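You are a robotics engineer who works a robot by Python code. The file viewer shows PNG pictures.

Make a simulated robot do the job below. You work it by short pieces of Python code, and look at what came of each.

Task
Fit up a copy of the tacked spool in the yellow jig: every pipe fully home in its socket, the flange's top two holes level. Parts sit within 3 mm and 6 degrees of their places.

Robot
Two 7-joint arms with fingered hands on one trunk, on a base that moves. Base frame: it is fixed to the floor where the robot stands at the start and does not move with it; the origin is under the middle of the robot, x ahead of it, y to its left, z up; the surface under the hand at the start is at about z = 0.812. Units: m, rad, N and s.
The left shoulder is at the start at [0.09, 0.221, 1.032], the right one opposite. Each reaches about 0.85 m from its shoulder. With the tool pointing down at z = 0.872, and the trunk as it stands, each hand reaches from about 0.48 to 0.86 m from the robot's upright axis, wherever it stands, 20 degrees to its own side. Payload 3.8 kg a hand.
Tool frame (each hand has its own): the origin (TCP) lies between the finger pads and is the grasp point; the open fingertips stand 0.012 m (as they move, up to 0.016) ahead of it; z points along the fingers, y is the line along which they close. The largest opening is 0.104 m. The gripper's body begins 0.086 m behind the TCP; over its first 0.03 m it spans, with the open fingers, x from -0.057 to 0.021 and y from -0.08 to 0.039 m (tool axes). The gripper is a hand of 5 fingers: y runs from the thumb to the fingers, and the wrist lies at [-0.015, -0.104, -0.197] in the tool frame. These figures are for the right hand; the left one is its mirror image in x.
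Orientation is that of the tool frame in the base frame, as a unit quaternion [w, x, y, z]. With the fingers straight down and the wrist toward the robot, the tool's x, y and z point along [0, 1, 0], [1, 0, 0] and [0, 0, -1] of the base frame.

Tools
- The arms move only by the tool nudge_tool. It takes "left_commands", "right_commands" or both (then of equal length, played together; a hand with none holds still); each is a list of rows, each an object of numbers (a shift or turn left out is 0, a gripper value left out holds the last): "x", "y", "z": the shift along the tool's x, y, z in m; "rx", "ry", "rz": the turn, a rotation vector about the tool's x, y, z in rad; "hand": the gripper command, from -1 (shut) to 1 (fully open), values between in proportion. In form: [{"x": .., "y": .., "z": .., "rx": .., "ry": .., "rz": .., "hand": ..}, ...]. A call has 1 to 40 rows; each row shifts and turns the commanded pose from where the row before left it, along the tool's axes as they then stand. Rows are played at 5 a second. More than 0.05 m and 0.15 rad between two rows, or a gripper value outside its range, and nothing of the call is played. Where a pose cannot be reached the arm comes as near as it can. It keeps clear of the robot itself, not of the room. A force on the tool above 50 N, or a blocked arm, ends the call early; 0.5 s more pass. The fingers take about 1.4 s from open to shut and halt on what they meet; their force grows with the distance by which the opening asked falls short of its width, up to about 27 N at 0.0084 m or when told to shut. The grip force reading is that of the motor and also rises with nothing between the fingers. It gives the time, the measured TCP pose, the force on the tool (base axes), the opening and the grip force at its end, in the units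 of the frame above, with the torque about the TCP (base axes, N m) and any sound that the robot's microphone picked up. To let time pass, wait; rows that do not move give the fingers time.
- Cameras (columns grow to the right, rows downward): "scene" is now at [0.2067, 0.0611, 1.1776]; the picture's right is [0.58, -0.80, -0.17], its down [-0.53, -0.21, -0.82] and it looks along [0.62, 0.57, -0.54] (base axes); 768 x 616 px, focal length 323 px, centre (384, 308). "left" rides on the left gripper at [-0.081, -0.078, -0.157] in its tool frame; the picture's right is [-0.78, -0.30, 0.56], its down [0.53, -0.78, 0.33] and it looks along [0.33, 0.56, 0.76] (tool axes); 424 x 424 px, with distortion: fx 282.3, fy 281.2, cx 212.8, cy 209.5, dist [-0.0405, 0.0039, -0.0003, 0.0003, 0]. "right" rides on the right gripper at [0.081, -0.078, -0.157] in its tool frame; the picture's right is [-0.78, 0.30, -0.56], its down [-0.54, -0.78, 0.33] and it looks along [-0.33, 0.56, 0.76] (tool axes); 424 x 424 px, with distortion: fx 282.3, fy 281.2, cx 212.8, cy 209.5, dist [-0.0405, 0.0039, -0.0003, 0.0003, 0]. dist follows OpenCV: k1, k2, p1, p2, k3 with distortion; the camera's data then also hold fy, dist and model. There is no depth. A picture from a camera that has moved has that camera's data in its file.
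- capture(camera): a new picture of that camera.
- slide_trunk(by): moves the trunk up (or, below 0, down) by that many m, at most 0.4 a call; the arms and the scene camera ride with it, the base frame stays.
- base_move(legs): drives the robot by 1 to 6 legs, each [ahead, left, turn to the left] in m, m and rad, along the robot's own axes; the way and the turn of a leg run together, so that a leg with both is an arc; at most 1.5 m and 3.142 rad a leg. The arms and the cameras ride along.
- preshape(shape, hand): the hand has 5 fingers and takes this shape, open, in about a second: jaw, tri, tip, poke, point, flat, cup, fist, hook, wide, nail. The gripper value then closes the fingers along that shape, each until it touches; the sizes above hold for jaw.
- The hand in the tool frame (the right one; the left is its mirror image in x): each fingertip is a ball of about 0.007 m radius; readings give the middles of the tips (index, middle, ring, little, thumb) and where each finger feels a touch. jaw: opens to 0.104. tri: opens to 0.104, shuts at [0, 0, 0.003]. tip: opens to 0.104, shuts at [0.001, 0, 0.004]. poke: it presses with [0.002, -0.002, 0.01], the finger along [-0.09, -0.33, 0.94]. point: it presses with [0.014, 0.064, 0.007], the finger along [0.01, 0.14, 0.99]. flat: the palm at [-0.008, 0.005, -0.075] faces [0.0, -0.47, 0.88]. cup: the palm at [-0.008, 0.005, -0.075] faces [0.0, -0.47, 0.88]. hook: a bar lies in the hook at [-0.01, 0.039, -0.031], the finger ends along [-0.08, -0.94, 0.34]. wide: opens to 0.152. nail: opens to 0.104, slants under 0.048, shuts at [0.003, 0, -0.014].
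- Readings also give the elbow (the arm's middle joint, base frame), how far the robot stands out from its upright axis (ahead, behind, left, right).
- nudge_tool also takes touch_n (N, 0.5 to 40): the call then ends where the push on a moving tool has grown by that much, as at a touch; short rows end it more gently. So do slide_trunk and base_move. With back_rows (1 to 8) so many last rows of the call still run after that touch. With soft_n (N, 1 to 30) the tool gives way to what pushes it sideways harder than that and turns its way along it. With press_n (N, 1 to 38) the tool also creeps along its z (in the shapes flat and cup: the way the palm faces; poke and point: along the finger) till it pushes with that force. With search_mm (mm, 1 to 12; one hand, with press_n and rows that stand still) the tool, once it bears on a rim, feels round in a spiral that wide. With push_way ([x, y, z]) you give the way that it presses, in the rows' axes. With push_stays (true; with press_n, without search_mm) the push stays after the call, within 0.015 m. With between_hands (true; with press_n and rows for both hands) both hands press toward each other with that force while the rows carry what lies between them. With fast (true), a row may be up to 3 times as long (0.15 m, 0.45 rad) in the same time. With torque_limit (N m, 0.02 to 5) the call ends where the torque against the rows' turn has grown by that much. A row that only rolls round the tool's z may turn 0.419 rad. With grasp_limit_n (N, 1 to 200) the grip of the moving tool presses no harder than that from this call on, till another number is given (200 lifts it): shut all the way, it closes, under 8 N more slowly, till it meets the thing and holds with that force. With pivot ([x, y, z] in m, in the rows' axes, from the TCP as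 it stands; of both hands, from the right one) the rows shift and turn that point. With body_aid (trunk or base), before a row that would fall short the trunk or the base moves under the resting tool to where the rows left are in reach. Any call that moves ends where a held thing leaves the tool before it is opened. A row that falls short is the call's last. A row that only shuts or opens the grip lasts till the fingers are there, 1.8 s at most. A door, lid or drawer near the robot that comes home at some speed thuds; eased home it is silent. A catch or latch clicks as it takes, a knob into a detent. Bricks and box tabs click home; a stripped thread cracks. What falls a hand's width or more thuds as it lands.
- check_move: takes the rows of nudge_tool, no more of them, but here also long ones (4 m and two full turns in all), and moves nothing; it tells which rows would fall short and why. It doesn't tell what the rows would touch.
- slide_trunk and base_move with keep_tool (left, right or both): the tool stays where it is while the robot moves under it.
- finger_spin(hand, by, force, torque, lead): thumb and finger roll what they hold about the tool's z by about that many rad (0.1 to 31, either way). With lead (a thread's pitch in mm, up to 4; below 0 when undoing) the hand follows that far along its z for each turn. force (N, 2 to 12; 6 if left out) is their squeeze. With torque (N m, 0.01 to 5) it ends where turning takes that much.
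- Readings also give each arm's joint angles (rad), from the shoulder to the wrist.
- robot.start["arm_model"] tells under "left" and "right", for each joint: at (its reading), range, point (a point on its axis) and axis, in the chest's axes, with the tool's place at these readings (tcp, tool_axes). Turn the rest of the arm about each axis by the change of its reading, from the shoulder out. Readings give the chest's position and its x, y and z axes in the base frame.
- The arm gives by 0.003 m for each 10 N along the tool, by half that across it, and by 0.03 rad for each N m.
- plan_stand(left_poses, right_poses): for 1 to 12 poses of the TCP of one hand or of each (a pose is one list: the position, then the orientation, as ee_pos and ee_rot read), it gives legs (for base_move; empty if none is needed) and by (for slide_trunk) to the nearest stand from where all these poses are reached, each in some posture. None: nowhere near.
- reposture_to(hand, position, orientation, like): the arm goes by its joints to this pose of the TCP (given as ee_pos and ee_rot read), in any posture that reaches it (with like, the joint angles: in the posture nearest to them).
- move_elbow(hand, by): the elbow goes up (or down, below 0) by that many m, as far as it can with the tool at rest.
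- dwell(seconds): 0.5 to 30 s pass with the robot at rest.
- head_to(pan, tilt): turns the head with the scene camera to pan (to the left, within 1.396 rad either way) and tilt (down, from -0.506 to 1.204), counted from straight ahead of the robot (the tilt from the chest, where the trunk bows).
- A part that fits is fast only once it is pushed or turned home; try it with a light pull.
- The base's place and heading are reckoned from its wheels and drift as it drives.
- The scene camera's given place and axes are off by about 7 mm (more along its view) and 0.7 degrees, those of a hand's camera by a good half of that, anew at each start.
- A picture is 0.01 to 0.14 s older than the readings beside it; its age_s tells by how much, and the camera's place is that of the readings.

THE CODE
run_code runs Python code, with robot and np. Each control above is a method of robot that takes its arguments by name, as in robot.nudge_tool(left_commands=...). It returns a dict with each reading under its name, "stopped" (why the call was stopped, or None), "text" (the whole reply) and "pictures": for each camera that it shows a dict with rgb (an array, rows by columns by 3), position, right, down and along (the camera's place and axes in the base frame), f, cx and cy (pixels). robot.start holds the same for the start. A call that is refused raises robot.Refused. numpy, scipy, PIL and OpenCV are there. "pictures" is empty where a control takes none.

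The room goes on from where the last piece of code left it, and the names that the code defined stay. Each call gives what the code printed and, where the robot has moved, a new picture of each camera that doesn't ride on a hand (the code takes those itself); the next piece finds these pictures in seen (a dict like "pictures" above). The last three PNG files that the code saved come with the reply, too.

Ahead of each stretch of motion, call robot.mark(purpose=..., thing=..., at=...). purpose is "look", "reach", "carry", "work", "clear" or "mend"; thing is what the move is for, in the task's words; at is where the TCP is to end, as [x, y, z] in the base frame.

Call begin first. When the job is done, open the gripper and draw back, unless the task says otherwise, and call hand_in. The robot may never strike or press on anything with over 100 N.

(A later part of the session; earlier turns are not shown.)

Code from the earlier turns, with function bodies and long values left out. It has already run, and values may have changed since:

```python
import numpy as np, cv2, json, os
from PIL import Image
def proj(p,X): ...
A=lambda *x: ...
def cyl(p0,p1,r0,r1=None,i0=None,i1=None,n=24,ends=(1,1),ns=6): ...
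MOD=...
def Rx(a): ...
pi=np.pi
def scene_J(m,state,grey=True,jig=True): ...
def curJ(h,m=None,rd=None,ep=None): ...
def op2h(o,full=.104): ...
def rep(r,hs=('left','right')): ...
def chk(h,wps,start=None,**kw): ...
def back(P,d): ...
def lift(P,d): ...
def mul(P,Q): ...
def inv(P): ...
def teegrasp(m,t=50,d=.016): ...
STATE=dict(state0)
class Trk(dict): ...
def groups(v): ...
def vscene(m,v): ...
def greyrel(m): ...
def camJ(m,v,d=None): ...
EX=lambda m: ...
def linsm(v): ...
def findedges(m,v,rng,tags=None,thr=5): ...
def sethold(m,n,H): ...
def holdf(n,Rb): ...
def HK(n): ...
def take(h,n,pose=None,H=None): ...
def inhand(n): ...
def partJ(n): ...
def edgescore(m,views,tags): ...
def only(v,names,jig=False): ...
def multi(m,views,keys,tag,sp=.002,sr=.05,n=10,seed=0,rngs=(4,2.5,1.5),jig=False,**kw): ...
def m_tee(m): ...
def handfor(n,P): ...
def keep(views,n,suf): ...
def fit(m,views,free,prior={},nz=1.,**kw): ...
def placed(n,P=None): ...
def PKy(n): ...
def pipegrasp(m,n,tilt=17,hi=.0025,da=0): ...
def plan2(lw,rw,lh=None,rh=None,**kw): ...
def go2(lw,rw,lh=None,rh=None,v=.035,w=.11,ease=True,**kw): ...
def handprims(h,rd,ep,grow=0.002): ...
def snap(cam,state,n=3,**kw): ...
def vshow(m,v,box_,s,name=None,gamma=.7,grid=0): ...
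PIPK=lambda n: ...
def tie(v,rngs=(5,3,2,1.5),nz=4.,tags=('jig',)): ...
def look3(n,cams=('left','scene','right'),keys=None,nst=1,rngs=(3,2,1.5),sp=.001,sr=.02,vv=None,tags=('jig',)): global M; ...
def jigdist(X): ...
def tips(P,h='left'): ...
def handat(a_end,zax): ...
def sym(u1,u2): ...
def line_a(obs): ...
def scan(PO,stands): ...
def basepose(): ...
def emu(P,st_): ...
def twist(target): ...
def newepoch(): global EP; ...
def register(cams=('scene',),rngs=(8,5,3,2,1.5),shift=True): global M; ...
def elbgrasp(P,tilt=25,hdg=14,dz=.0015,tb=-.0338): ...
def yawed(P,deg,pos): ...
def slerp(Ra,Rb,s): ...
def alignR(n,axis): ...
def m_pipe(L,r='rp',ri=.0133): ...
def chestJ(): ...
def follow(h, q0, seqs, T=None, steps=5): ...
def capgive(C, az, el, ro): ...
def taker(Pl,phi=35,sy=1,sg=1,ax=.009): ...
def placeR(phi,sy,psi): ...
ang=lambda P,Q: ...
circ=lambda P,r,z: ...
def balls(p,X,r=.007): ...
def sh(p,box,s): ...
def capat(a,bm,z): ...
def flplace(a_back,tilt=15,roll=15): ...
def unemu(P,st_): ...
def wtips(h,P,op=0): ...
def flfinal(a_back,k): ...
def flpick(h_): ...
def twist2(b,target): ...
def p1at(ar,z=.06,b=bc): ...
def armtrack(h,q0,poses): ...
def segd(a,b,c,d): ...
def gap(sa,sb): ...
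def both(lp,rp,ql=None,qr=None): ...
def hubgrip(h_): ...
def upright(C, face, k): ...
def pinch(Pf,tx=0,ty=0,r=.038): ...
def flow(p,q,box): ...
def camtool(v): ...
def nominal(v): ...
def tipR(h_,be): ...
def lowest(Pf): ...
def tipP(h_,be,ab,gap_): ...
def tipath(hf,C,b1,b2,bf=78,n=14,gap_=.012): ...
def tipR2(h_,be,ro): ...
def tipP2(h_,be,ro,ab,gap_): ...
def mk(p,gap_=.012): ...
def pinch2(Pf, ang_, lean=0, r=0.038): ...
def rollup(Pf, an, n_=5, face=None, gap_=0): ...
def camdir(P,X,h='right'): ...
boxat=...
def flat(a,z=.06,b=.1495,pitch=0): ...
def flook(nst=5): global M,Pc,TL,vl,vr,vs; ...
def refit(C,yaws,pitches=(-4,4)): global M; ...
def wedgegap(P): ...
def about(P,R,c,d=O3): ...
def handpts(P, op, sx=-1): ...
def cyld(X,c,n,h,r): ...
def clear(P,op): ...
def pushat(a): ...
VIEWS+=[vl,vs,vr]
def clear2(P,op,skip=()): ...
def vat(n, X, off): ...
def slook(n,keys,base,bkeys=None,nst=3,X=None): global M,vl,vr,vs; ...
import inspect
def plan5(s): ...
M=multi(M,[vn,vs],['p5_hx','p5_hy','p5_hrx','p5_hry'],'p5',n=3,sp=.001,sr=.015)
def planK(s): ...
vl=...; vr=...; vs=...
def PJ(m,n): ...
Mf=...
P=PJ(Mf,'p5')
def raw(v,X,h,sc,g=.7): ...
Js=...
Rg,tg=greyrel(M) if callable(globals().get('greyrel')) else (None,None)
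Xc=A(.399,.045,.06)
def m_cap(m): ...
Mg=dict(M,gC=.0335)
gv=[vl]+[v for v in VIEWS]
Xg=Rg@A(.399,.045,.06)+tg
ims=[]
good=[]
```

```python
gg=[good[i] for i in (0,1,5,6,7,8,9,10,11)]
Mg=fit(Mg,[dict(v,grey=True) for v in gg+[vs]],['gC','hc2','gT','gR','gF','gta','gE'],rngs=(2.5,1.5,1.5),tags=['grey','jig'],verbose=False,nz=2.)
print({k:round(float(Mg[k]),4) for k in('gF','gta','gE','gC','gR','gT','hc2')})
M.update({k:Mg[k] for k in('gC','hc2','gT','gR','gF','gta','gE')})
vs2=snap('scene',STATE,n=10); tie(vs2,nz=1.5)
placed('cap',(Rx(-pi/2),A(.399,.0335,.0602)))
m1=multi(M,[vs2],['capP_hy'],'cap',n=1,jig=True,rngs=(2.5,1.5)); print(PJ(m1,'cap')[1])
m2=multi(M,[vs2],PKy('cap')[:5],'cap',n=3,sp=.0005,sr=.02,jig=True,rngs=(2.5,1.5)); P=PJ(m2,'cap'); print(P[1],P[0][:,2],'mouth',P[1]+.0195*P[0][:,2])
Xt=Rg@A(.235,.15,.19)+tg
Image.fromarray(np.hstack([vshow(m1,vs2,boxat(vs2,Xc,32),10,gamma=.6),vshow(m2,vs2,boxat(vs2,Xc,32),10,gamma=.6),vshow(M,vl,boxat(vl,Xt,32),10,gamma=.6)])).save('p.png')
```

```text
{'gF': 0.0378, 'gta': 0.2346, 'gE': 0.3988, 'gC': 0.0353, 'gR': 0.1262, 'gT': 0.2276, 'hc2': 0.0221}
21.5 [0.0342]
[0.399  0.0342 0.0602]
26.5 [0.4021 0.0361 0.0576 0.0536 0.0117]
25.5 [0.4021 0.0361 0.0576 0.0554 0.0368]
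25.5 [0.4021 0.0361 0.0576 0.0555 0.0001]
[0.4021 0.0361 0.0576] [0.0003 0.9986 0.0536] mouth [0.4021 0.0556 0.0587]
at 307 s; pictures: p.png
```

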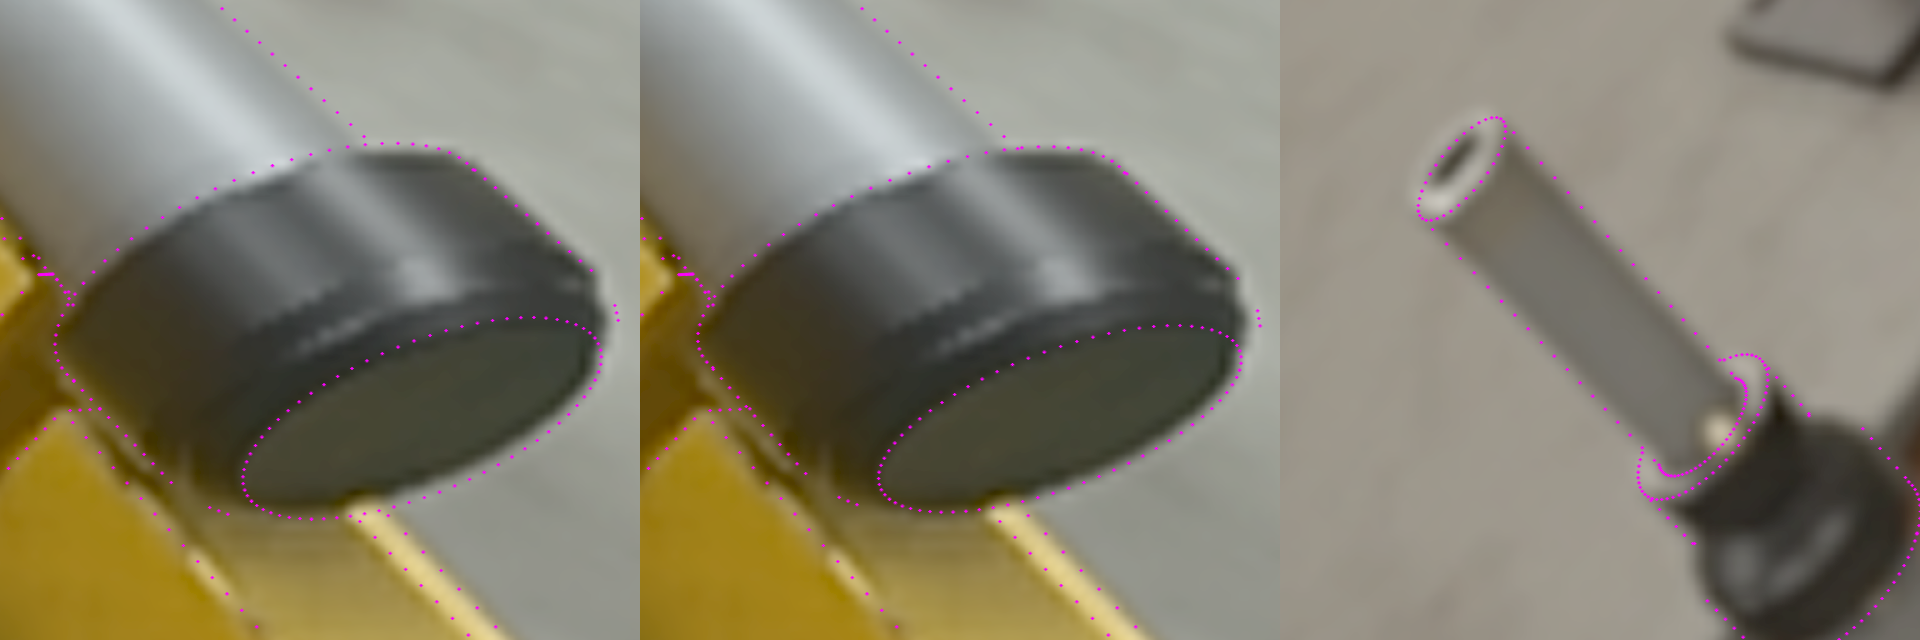

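```python
vr2=snap('right',STATE,n=8); tie(vr2); M['capP_hy']=.0342
print(camJ(M,vr2)['position'],curJ('right'))
X=A(.399,.07,.07)
Image.fromarray(np.hstack([raw(vr2,X,45,10,.7),vshow(M,dict(vr2,occ=[]),boxat(vr2,X,45),10,gamma=.7)])).save('p.png')
```

```text
[0.5625 0.1279 0.3569] (array([[ 0.3435,  0.322 , -0.8822],
       [ 0.9391, -0.1129,  0.3245],
       [ 0.0049, -0.94  , -0.3411]]), array([0.4186, 0.0957, 0.231 ]))
at 312 s; pictures: p.png
```

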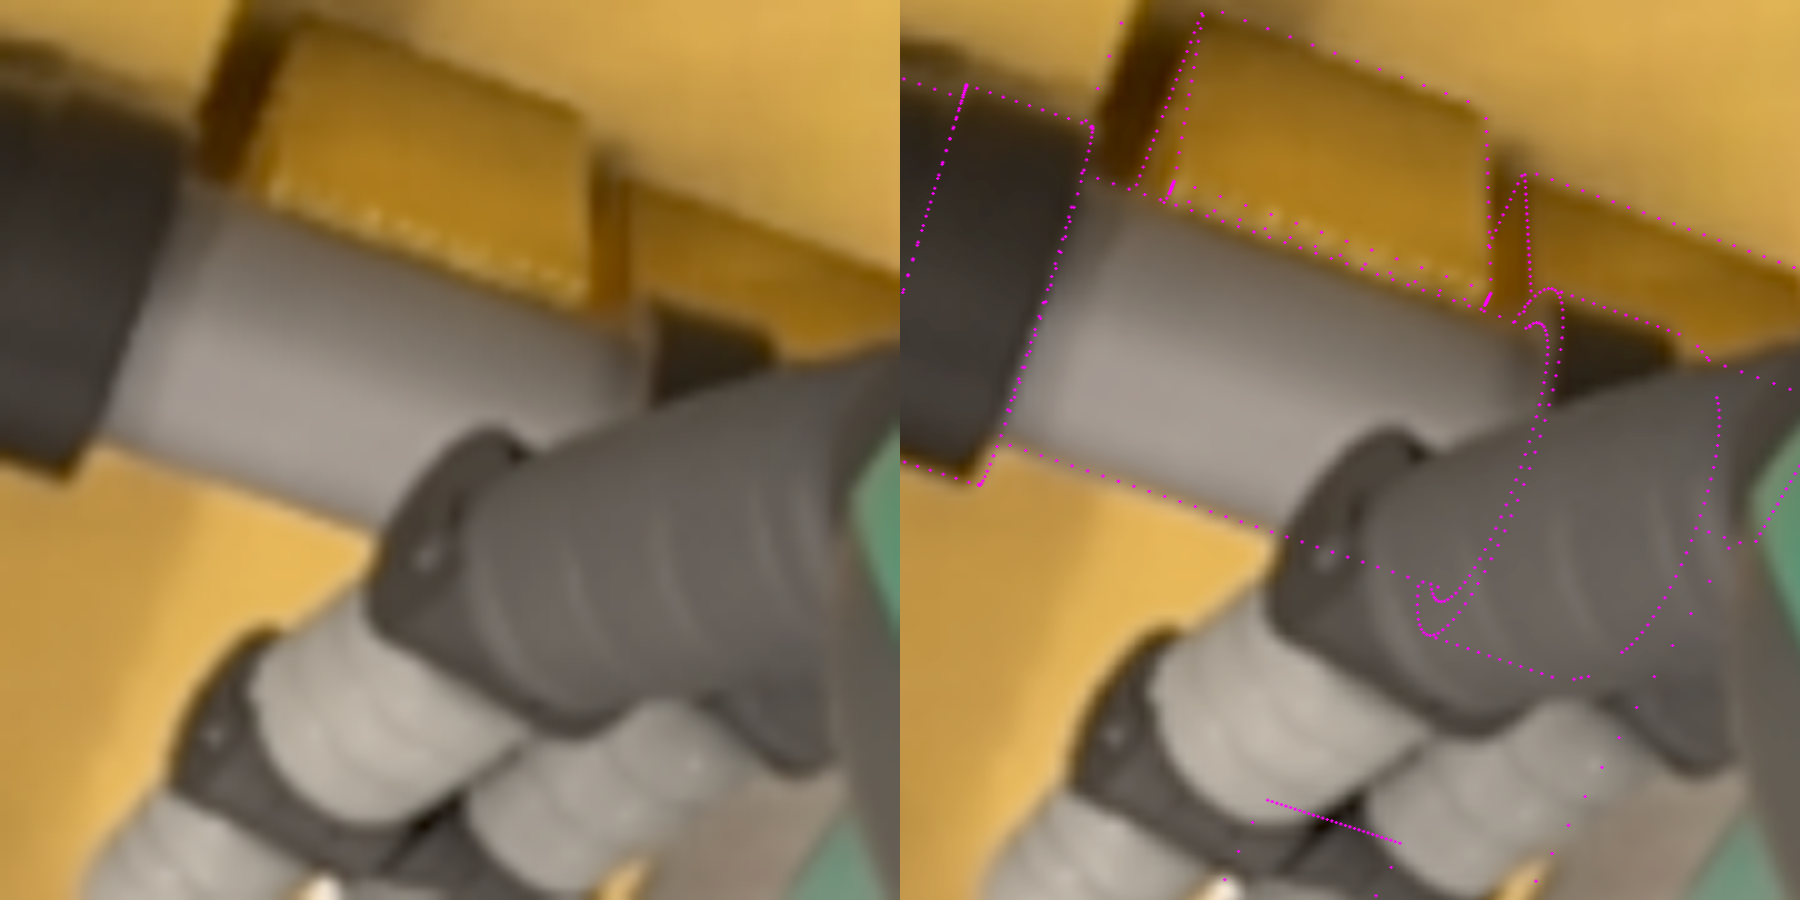

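Request:
hand_in()

```text
Handed in.
```

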